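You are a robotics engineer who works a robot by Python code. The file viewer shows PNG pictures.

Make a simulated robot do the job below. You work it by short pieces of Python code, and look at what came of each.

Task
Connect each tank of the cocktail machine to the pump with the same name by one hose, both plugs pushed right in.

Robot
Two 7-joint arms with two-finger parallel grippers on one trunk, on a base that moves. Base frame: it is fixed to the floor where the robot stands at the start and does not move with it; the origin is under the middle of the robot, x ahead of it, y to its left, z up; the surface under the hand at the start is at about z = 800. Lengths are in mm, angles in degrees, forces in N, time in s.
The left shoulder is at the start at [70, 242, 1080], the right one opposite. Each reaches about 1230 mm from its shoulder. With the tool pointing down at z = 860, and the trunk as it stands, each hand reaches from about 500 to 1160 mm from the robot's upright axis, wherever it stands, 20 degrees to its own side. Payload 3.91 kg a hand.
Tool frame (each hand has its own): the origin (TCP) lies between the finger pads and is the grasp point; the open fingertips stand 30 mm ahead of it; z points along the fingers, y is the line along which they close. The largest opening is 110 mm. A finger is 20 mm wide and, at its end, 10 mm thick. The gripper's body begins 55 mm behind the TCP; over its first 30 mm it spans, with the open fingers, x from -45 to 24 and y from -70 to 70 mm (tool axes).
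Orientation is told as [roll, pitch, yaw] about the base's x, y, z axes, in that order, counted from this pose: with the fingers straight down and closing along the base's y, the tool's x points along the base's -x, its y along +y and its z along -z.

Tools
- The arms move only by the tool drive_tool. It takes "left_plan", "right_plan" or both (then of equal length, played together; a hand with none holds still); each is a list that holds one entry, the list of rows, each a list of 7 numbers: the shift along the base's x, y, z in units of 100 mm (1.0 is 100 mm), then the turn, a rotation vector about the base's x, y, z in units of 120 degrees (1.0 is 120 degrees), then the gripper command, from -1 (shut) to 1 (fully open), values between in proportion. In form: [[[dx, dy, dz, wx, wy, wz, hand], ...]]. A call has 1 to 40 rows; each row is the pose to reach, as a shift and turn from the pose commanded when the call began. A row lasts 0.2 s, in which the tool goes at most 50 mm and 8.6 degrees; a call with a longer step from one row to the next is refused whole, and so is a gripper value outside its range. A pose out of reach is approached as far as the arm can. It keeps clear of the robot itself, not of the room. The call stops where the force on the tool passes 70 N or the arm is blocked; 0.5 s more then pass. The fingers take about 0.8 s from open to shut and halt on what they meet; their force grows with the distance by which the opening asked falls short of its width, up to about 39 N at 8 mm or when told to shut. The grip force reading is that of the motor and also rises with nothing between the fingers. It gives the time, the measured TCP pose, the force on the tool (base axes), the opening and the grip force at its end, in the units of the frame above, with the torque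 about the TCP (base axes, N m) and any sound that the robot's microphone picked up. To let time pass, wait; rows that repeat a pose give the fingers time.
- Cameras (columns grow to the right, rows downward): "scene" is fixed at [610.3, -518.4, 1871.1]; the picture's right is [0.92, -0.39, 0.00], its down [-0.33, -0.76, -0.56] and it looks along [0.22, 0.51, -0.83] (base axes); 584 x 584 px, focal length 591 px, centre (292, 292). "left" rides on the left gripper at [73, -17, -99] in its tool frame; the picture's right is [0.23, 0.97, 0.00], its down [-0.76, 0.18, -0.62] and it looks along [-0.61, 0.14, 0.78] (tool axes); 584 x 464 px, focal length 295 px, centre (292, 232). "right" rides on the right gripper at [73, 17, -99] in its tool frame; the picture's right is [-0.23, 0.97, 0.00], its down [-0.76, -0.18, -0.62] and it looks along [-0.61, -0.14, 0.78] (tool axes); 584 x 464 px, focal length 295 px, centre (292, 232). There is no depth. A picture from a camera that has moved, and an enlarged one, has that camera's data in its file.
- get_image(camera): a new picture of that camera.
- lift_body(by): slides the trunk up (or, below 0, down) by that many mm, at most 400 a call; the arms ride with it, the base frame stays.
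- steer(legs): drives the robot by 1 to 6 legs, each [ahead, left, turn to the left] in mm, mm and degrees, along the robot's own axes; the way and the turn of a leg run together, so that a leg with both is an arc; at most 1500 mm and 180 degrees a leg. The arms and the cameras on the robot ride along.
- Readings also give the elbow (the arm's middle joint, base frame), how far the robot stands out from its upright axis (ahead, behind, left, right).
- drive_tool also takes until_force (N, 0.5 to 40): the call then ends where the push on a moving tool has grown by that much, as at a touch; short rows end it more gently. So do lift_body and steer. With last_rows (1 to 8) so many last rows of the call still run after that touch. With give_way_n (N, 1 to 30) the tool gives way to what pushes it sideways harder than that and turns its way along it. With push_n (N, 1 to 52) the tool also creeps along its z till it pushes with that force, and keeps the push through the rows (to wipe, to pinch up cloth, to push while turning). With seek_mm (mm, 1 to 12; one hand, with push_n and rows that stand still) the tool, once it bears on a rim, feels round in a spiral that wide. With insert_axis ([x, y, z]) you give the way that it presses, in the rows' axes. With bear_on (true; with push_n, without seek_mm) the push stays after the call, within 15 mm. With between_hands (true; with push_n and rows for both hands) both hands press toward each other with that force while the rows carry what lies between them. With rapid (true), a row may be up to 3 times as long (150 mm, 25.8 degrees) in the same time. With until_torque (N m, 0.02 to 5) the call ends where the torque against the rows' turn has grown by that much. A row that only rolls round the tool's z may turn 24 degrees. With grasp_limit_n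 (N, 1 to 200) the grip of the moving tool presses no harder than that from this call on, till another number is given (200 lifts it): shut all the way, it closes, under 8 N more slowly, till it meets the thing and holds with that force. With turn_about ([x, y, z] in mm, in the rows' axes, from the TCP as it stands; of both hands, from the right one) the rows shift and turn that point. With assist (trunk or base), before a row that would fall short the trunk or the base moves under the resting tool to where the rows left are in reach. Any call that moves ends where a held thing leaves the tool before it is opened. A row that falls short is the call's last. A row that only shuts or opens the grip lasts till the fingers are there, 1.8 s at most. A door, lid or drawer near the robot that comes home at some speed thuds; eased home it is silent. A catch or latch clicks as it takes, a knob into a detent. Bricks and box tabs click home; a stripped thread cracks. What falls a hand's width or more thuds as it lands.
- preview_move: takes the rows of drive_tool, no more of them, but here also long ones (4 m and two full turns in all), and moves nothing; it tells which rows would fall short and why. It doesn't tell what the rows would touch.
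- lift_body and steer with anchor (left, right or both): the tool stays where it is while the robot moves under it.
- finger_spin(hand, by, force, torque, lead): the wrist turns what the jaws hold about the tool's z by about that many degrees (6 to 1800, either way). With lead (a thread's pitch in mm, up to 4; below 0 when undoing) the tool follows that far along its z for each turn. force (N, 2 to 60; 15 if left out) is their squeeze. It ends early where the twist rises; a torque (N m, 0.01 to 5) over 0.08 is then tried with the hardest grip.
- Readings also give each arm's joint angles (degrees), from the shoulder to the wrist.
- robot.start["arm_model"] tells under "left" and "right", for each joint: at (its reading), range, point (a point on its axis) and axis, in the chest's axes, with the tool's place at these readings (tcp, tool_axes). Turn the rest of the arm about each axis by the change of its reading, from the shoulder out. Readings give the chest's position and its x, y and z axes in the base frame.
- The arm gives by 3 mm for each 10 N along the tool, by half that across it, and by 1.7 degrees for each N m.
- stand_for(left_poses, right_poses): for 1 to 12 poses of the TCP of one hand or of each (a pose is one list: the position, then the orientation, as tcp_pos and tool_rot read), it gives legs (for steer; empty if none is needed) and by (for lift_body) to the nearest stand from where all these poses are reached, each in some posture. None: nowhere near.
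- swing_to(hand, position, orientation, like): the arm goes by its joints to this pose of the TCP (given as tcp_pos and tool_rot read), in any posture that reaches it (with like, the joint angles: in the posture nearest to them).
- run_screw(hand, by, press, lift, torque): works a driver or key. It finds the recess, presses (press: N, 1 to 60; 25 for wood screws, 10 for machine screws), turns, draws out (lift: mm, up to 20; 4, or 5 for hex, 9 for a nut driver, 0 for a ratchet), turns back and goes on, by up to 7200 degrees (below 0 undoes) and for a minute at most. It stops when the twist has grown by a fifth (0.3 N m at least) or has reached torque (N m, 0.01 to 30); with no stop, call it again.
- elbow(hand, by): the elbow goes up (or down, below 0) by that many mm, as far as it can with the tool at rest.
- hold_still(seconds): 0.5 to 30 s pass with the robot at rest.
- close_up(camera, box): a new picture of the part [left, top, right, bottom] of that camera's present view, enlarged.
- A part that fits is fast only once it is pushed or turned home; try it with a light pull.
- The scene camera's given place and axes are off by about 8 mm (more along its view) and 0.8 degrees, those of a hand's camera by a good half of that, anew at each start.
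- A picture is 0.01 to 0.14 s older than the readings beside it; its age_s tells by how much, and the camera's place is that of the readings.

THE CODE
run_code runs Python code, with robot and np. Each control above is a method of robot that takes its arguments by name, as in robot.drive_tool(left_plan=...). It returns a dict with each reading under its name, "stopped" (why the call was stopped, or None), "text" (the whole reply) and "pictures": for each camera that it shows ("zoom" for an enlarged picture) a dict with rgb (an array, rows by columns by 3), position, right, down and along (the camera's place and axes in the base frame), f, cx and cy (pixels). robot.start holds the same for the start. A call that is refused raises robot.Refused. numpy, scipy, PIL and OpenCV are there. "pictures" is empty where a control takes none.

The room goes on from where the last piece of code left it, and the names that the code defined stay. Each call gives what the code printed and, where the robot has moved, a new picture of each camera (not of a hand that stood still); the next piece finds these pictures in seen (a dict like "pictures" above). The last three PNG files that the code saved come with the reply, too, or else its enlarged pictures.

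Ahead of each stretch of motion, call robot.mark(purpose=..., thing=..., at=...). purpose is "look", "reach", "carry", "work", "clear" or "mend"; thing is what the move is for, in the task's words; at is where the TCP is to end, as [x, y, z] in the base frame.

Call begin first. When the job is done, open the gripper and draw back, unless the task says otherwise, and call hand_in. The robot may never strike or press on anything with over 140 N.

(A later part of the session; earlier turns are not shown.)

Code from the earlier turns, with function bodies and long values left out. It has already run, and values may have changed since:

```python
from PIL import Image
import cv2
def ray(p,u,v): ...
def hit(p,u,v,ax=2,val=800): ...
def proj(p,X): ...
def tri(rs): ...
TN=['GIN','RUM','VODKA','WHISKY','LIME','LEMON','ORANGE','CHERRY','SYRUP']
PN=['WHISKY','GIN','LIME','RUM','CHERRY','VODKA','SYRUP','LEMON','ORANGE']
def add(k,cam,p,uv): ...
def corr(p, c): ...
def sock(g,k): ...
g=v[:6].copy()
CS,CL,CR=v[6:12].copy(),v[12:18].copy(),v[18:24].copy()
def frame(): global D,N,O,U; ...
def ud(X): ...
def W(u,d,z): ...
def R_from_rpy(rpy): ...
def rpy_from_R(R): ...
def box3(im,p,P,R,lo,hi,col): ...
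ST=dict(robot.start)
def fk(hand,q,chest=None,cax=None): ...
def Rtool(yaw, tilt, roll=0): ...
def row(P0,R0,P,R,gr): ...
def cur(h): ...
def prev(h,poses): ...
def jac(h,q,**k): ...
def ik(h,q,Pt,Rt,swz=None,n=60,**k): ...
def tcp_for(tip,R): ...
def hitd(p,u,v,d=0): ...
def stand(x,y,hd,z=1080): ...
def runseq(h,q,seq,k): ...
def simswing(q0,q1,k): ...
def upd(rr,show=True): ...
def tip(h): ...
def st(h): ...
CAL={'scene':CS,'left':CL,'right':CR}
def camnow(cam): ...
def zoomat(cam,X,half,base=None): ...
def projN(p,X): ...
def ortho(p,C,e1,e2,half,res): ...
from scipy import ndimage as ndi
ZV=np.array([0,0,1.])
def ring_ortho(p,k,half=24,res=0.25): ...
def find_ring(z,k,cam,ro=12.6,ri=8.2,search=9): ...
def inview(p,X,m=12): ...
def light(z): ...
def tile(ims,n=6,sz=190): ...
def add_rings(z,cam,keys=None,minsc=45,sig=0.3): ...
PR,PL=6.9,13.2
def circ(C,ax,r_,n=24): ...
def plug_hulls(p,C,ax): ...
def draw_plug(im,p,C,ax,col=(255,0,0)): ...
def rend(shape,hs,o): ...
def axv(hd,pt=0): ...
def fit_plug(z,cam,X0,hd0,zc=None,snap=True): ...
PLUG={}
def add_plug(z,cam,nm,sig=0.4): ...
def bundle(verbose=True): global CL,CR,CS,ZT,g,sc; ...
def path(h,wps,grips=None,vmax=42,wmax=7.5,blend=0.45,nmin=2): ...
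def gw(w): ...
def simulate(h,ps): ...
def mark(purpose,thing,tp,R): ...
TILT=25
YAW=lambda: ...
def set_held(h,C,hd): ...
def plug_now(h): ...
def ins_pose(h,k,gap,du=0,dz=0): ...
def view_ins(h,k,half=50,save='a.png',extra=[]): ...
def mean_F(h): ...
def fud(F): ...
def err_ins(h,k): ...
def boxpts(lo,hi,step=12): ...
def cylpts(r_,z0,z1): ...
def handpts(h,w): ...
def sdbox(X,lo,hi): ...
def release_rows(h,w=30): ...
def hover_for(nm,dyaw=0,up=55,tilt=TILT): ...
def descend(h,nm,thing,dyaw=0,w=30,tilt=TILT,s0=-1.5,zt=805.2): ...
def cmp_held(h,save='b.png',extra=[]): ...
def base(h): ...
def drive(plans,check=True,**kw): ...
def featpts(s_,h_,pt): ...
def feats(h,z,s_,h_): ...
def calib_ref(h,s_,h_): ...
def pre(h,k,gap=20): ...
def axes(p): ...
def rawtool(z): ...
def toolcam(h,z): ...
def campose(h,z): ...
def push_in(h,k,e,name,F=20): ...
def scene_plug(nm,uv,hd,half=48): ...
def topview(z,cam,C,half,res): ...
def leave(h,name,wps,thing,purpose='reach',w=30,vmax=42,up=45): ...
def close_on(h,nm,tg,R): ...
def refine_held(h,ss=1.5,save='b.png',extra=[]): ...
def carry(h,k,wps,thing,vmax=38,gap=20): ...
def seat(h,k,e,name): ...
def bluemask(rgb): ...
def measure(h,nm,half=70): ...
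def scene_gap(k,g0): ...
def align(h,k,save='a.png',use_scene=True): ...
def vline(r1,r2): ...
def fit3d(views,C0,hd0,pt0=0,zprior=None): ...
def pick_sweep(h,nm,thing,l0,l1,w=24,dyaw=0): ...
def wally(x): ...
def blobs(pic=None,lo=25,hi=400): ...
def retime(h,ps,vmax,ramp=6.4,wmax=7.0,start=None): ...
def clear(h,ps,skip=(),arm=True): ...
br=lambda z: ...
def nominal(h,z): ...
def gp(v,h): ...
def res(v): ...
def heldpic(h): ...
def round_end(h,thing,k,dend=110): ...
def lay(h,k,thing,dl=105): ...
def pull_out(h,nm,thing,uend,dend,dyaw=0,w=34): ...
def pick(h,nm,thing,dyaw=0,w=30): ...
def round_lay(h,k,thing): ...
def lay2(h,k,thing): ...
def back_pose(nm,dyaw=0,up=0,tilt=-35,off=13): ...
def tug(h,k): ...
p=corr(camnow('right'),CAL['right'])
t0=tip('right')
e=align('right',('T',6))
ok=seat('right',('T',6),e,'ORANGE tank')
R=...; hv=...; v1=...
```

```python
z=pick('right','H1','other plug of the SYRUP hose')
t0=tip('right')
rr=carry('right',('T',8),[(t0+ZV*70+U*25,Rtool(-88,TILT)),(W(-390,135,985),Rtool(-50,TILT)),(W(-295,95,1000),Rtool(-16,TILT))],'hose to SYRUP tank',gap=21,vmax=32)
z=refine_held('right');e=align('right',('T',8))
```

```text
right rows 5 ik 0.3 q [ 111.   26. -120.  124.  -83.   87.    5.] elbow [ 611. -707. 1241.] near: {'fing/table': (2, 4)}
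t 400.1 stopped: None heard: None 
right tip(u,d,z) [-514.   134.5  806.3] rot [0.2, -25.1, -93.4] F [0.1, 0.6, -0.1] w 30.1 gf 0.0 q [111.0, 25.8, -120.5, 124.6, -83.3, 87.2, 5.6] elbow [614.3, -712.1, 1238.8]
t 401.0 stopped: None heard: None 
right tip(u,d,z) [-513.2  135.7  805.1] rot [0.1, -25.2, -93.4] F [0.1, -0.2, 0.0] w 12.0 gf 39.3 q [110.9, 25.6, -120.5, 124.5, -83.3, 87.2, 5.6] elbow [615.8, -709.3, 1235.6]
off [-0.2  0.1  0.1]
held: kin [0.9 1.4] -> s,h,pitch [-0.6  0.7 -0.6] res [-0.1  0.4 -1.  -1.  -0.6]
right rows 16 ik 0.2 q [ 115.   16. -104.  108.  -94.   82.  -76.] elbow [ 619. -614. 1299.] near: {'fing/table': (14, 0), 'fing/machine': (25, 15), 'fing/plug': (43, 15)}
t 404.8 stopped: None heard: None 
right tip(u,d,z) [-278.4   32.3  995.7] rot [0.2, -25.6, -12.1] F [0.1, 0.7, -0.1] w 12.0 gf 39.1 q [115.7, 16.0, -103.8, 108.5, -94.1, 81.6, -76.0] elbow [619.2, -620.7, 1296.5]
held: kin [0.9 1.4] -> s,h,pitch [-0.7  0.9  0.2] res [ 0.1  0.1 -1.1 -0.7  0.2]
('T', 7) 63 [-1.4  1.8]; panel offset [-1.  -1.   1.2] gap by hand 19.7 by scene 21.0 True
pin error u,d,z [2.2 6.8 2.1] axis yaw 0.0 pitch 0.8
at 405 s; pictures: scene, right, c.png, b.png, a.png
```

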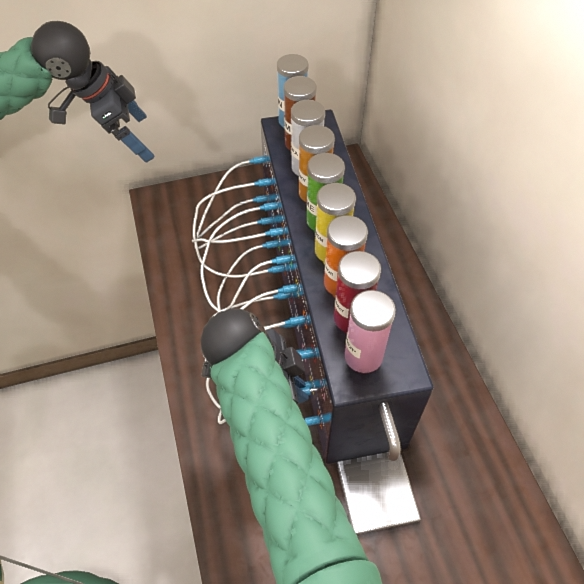

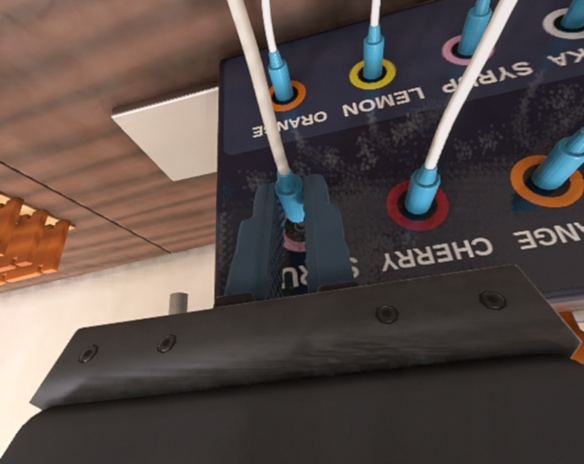

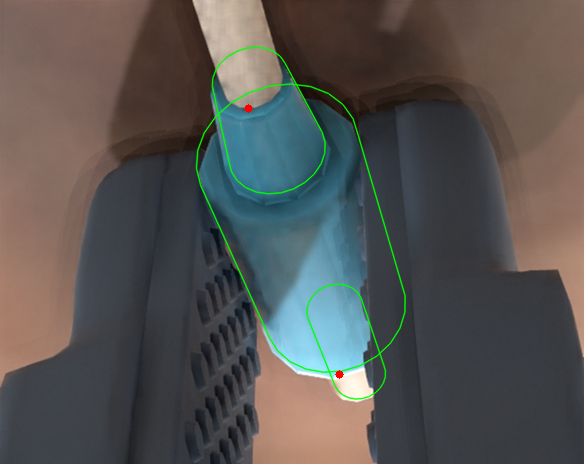

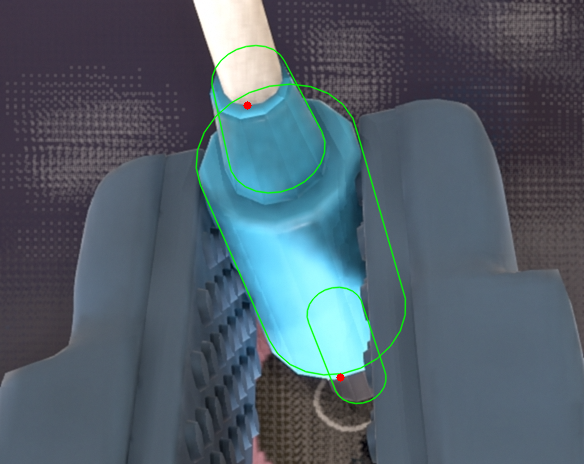

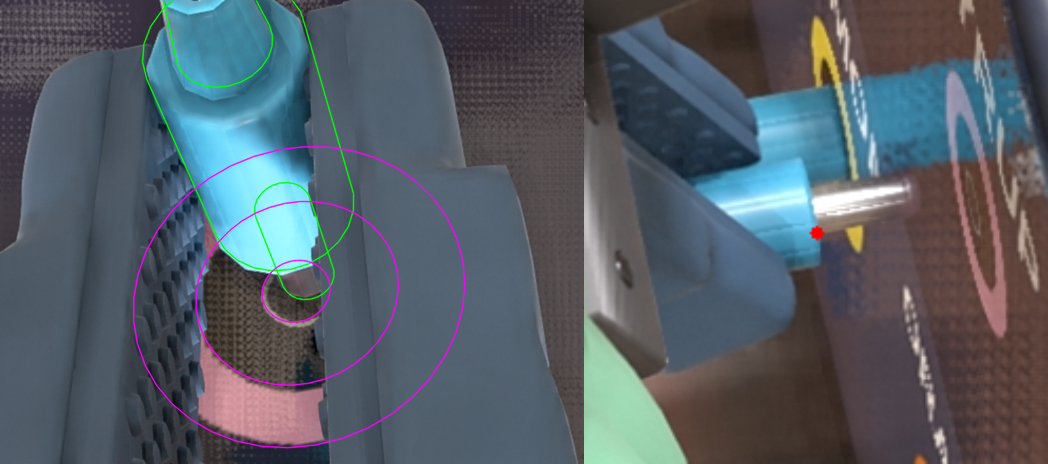

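```python
e[0]+=0.1;e[2]+=0.0
ok=seat('right',('T',8),e,'SYRUP tank')
if ok:
    h='right';t0=tip(h);P,R0=base(h);park=W(-520,190,1130);Rp=Rtool(10,TILT)
    ps=path(h,[(t0-R0[:,2]*45+D*10,R0),(park,Rp)],[gw(30),1.0],vmax=32);best=clear(h,ps)
    mark('clear','plug in SYRUP tank',park,Rp);drive({h:[(P,R0,gw(30))]},check=False);drive({h:ps})
    b_=camnow('scene');ims=[]
    for k in [(a,i) for a in 'TP' for i in range(9)]:
        X=sock(g,k);z=zoomat('scene',X+D*15,48,b_);p=corr(z,CS);im=z['rgb'].copy()
        C=X+D*PL;draw_plug(im,p,C,N,(255,0,0));c=proj(p,X+D*15).astype(int)
        im=im[max(c[1]-90,0):c[1]+90,max(c[0]-130,0):c[0]+130].copy();cv2.putText(im,k[0]+' '+(TN if k[0]=='T' else PN)[k[1]],(4,18),0,0.55,(255,255,0),2);ims.append(cv2.resize(im,(390,270)))
    Image.fromarray(np.vstack([np.hstack(ims[i:i+3]) for i in (0,3,6)])).save('a.png')
    Image.fromarray(np.vstack([np.hstack(ims[i:i+3]) for i in (9,12,15)])).save('b.png')
    Image.fromarray(robot.close_up(camera='scene',box=[130,140,430,440])['pictures']['zoom']['rgb']).resize((1000,1000)).save('c.png')
```

```text
t 408.0 stopped: stopped in row 11 (right hand): the force on the tool changed by as much as was asked; the heard: snap 
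right tip(u,d,z) [-279.6   11.   993.2] rot [0.3, -24.9, -11.8] F [-3.3, 2.0, 2.0] w 12.0 gf 39.0 q [114.7, 16.7, -103.9, 106.4, -94.2, 81.0, -78.9] elbow [622.8, -626.2, 1292.8]
front face vs socket [ 0.1 -1.5  0.9] F [1.3 3.6 2. ]
t 408.8 stopped: None heard: None 
right tip(u,d,z) [-279.5   11.1  992.9] rot [0.5, -25.6, -12.0] F [6.8, 2.2, 1.9] w 12.0 gf 38.6 q [114.9, 16.6, -104.0, 106.8, -94.9, 81.1, -78.1] elbow [622.4, -626.1, 1293.3]
tug: force [ 3.9 -4.6  2.1] gap [ 0.2 -1.4  0.8]
SEATED ('T', 8)
right rows 13 ik 0.2 q [127.  47. -90. 138. -77.  85. -98.] elbow [ 455. -866. 1324.] near: {'body/machine': (39, 0), 'fing/machine': (10, 0), 'fing/tanks': (35, 0), 'fing/plug': (-1, 0)}
t 410.4 stopped: None heard: None 
right tip(u,d,z) [-279.2   10.4  991.5] rot [0.1, -25.6, -12.1] F [-0.2, -0.5, -0.2] w 30.0 gf 0.0 q [114.8, 16.5, -104.1, 106.7, -94.8, 81.2, -78.2] elbow [621.9, -626.0, 1289.9]
t 413.5 stopped: None heard: None 
right tip(u,d,z) [-522.3  190.  1129.3] rot [-0.1, -25.5, 9.6] F [0.3, 1.1, 0.5] w 109.9 gf 0.1 q [127.0, 46.4, -90.3, 138.2, -79.0, 85.3, -96.9] elbow [460.4, -871.5, 1317.2]
at 413 s; pictures: scene, right, a.png, b.png, c.png
```

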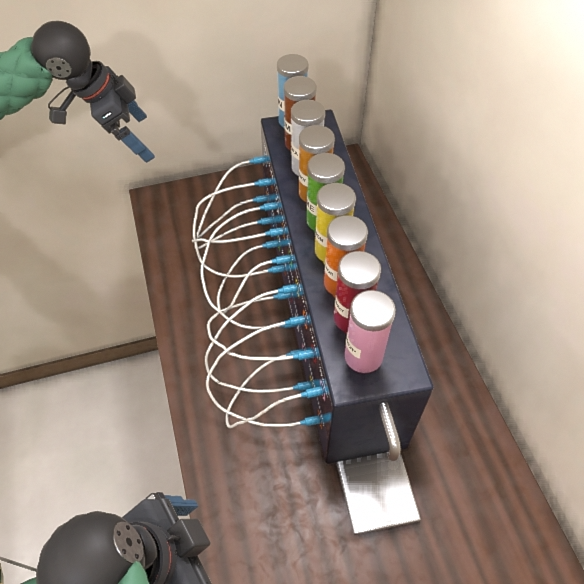

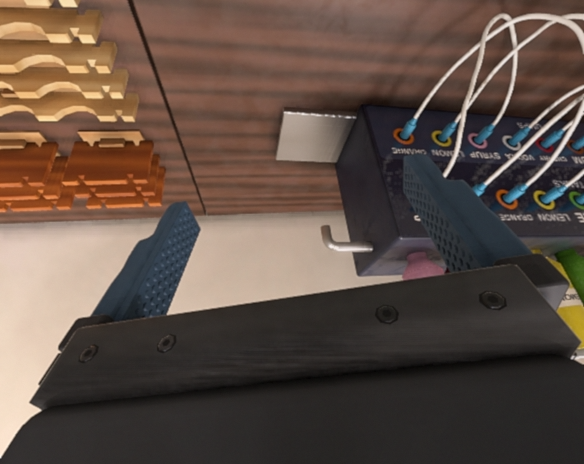

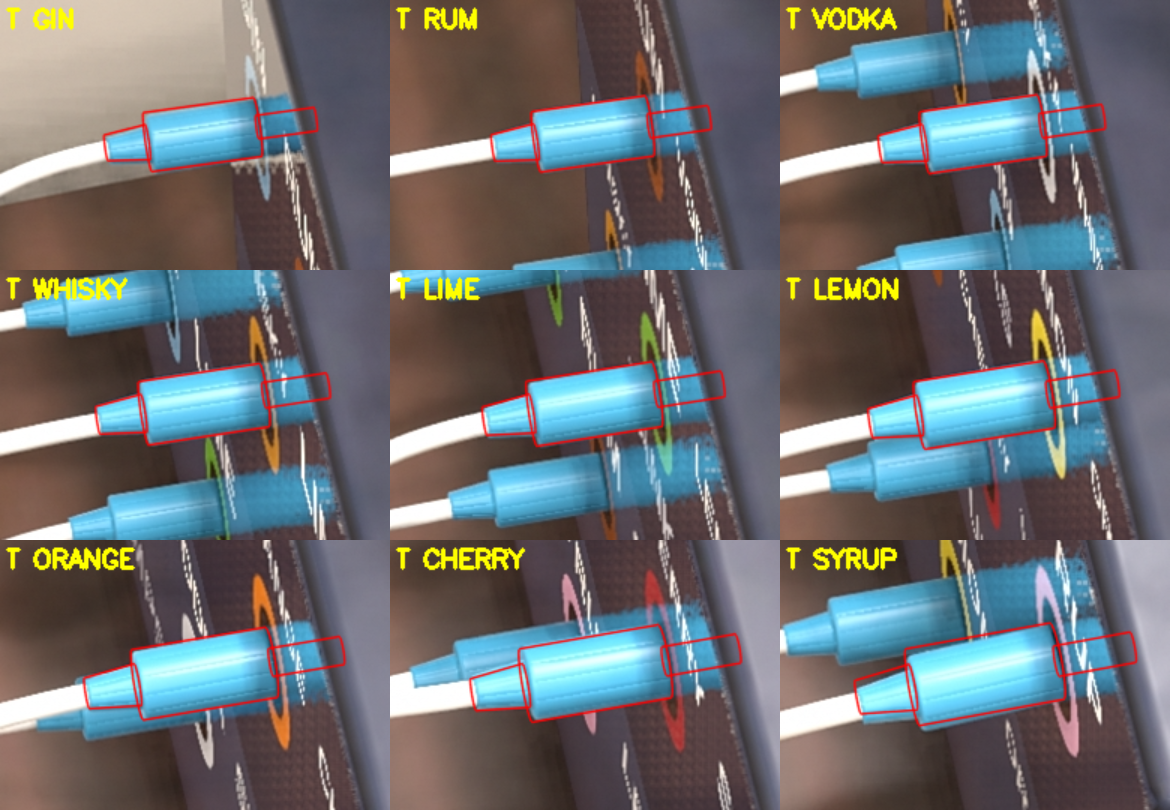

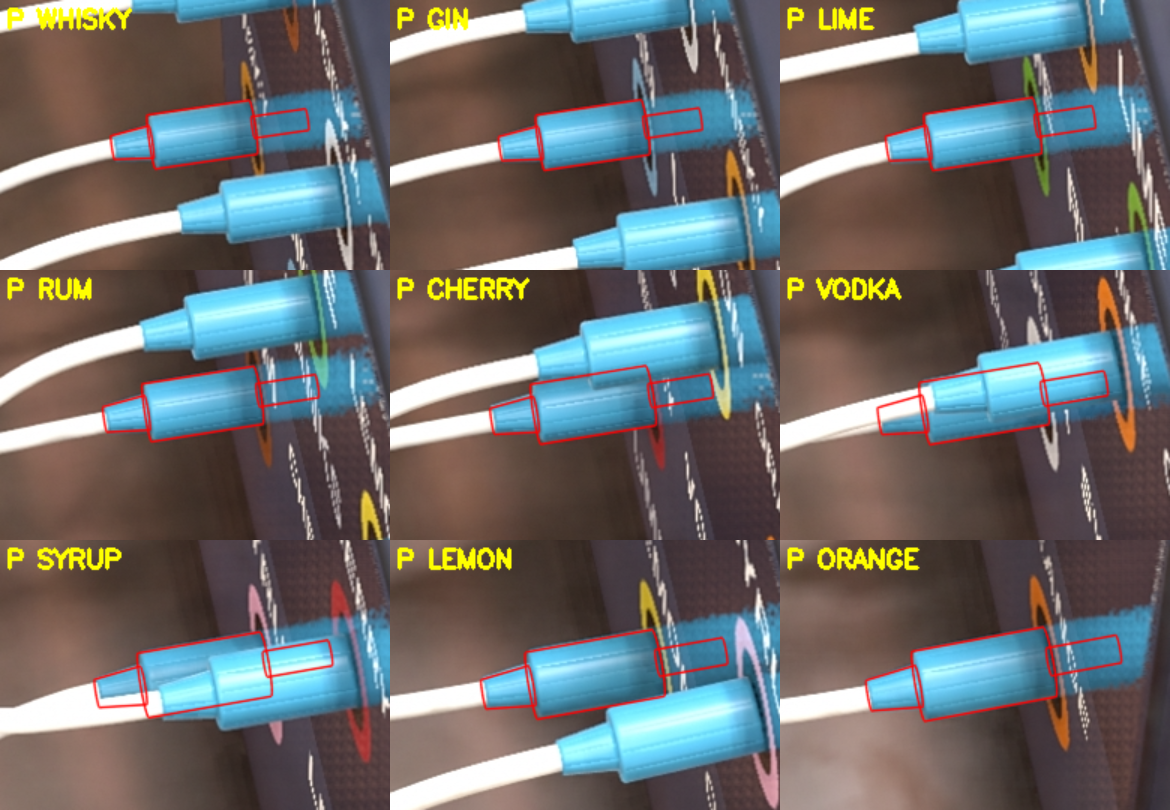

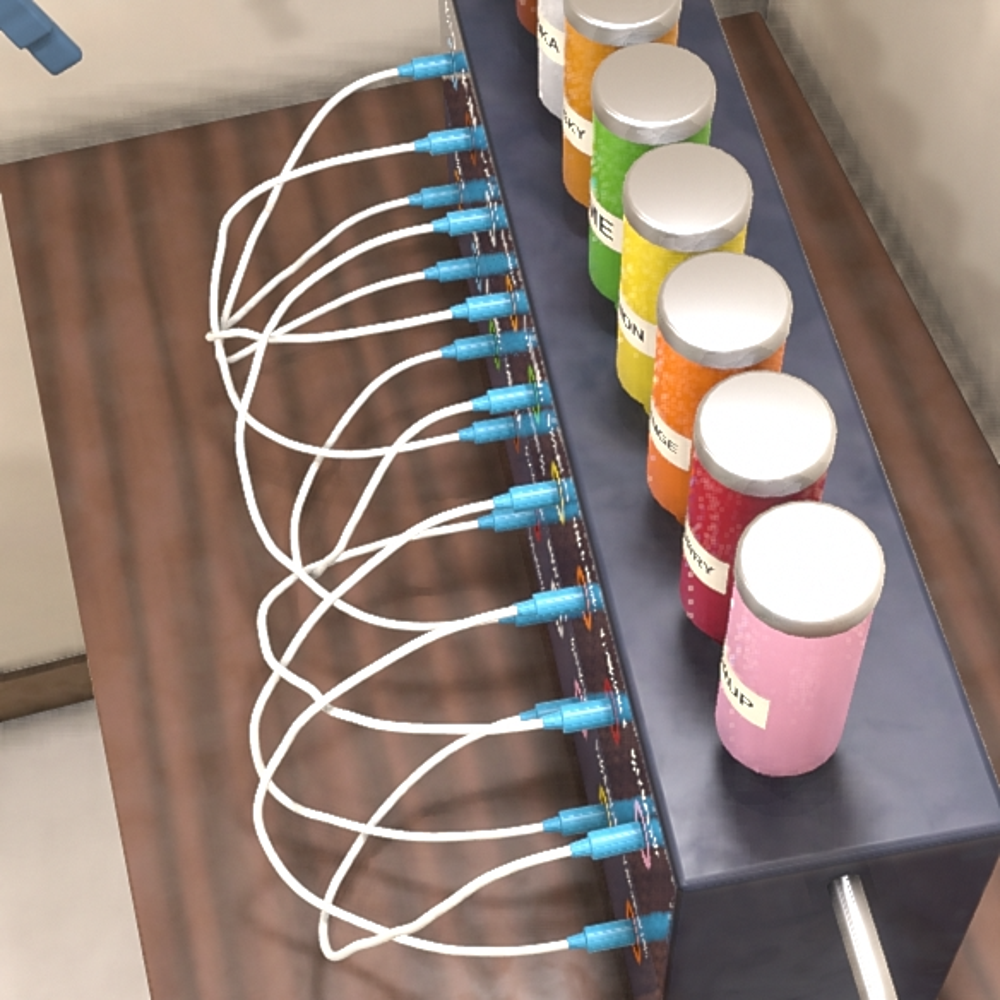

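```python
b_=camnow('scene')
for k in [(a,i) for a in 'TP' for i in range(9)]:
    X=sock(g,k);z=zoomat('scene',X+D*20,48,b_);p=corr(z,CS);t=np.arange(31,44,0.1);f=z['rgb'].astype(np.float32);bl=(f[...,1]+f[...,2])/2-f[...,0]
    uv=projN(p,X+t[:,None]*D)-0.5;pr=ndi.map_coordinates(bl,[uv[:,1],uv[:,0]],order=1);gr_=ndi.gaussian_filter1d(pr,4,order=1)
    print(k,(TN if k[0]=='T' else PN)[k[1]],'rear end at %.1f'%t[gr_.argmin()],'edge',round(float(-gr_.min()),1))
z=zoomat('scene',sock(g,('T',8))+D*18,24,b_);Image.fromarray(z['rgb']).save('a.png')
Image.fromarray(robot.close_up(camera='left',box=[0,20,340,290])['pictures']['zoom']['rgb']).rotate(180).save('b.png')
Image.fromarray(robot.close_up(camera='right',box=[364,60,584,235])['pictures']['zoom']['rgb']).rotate(180).save('c.png')
```

```text
('T', 0) GIN rear end at 35.8 edge 8.0
('T', 1) RUM rear end at 35.9 edge 7.8
('T', 2) VODKA rear end at 35.8 edge 8.1
('T', 3) WHISKY rear end at 36.1 edge 8.1
('T', 4) LIME rear end at 35.9 edge 8.4
('T', 5) LEMON rear end at 36.0 edge 8.2
('T', 6) ORANGE rear end at 36.2 edge 8.0
('T', 7) CHERRY rear end at 35.8 edge 8.9
('T', 8) SYRUP rear end at 36.2 edge 9.5
('P', 0) WHISKY rear end at 35.8 edge 7.2
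('P', 1) GIN rear end at 36.0 edge 7.3
('P', 2) LIME rear end at 36.0 edge 7.7
('P', 3) RUM rear end at 36.0 edge 7.8
('P', 4) CHERRY rear end at 35.9 edge 7.7
('P', 5) VODKA rear end at 35.8 edge 1.2
('P', 6) SYRUP rear end at 35.8 edge 7.0
('P', 7) LEMON rear end at 35.9 edge 8.9
('P', 8) ORANGE rear end at 36.2 edge 8.8
at 413 s; pictures: a.png, b.png, c.png
```

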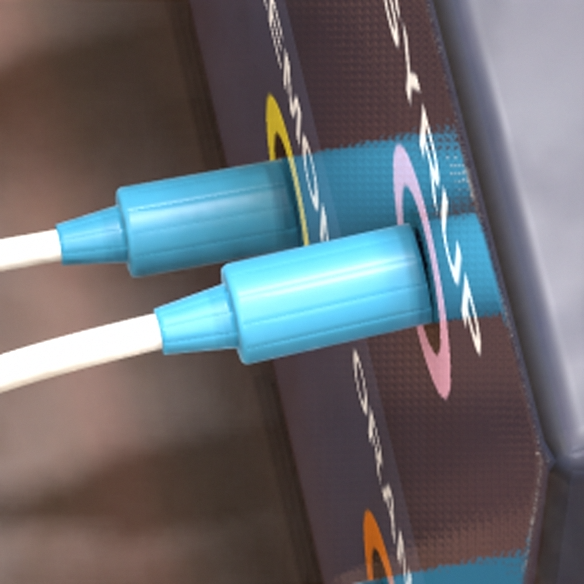

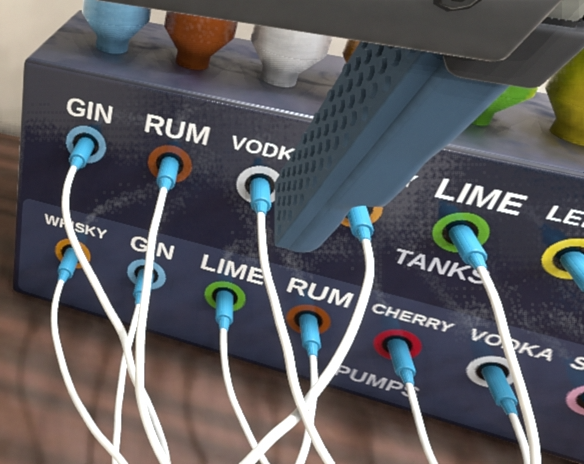

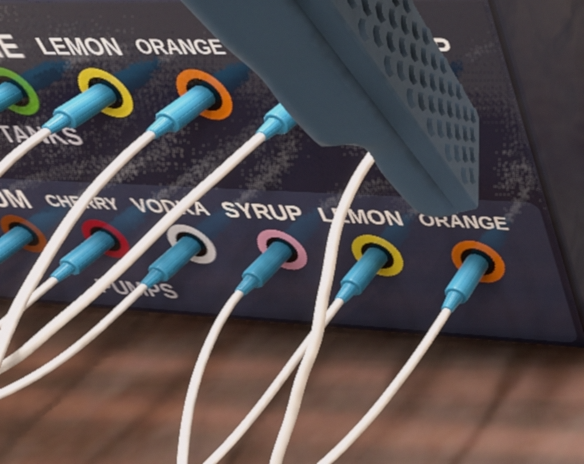

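Request:
hand_in()

```text
Handed in.
```

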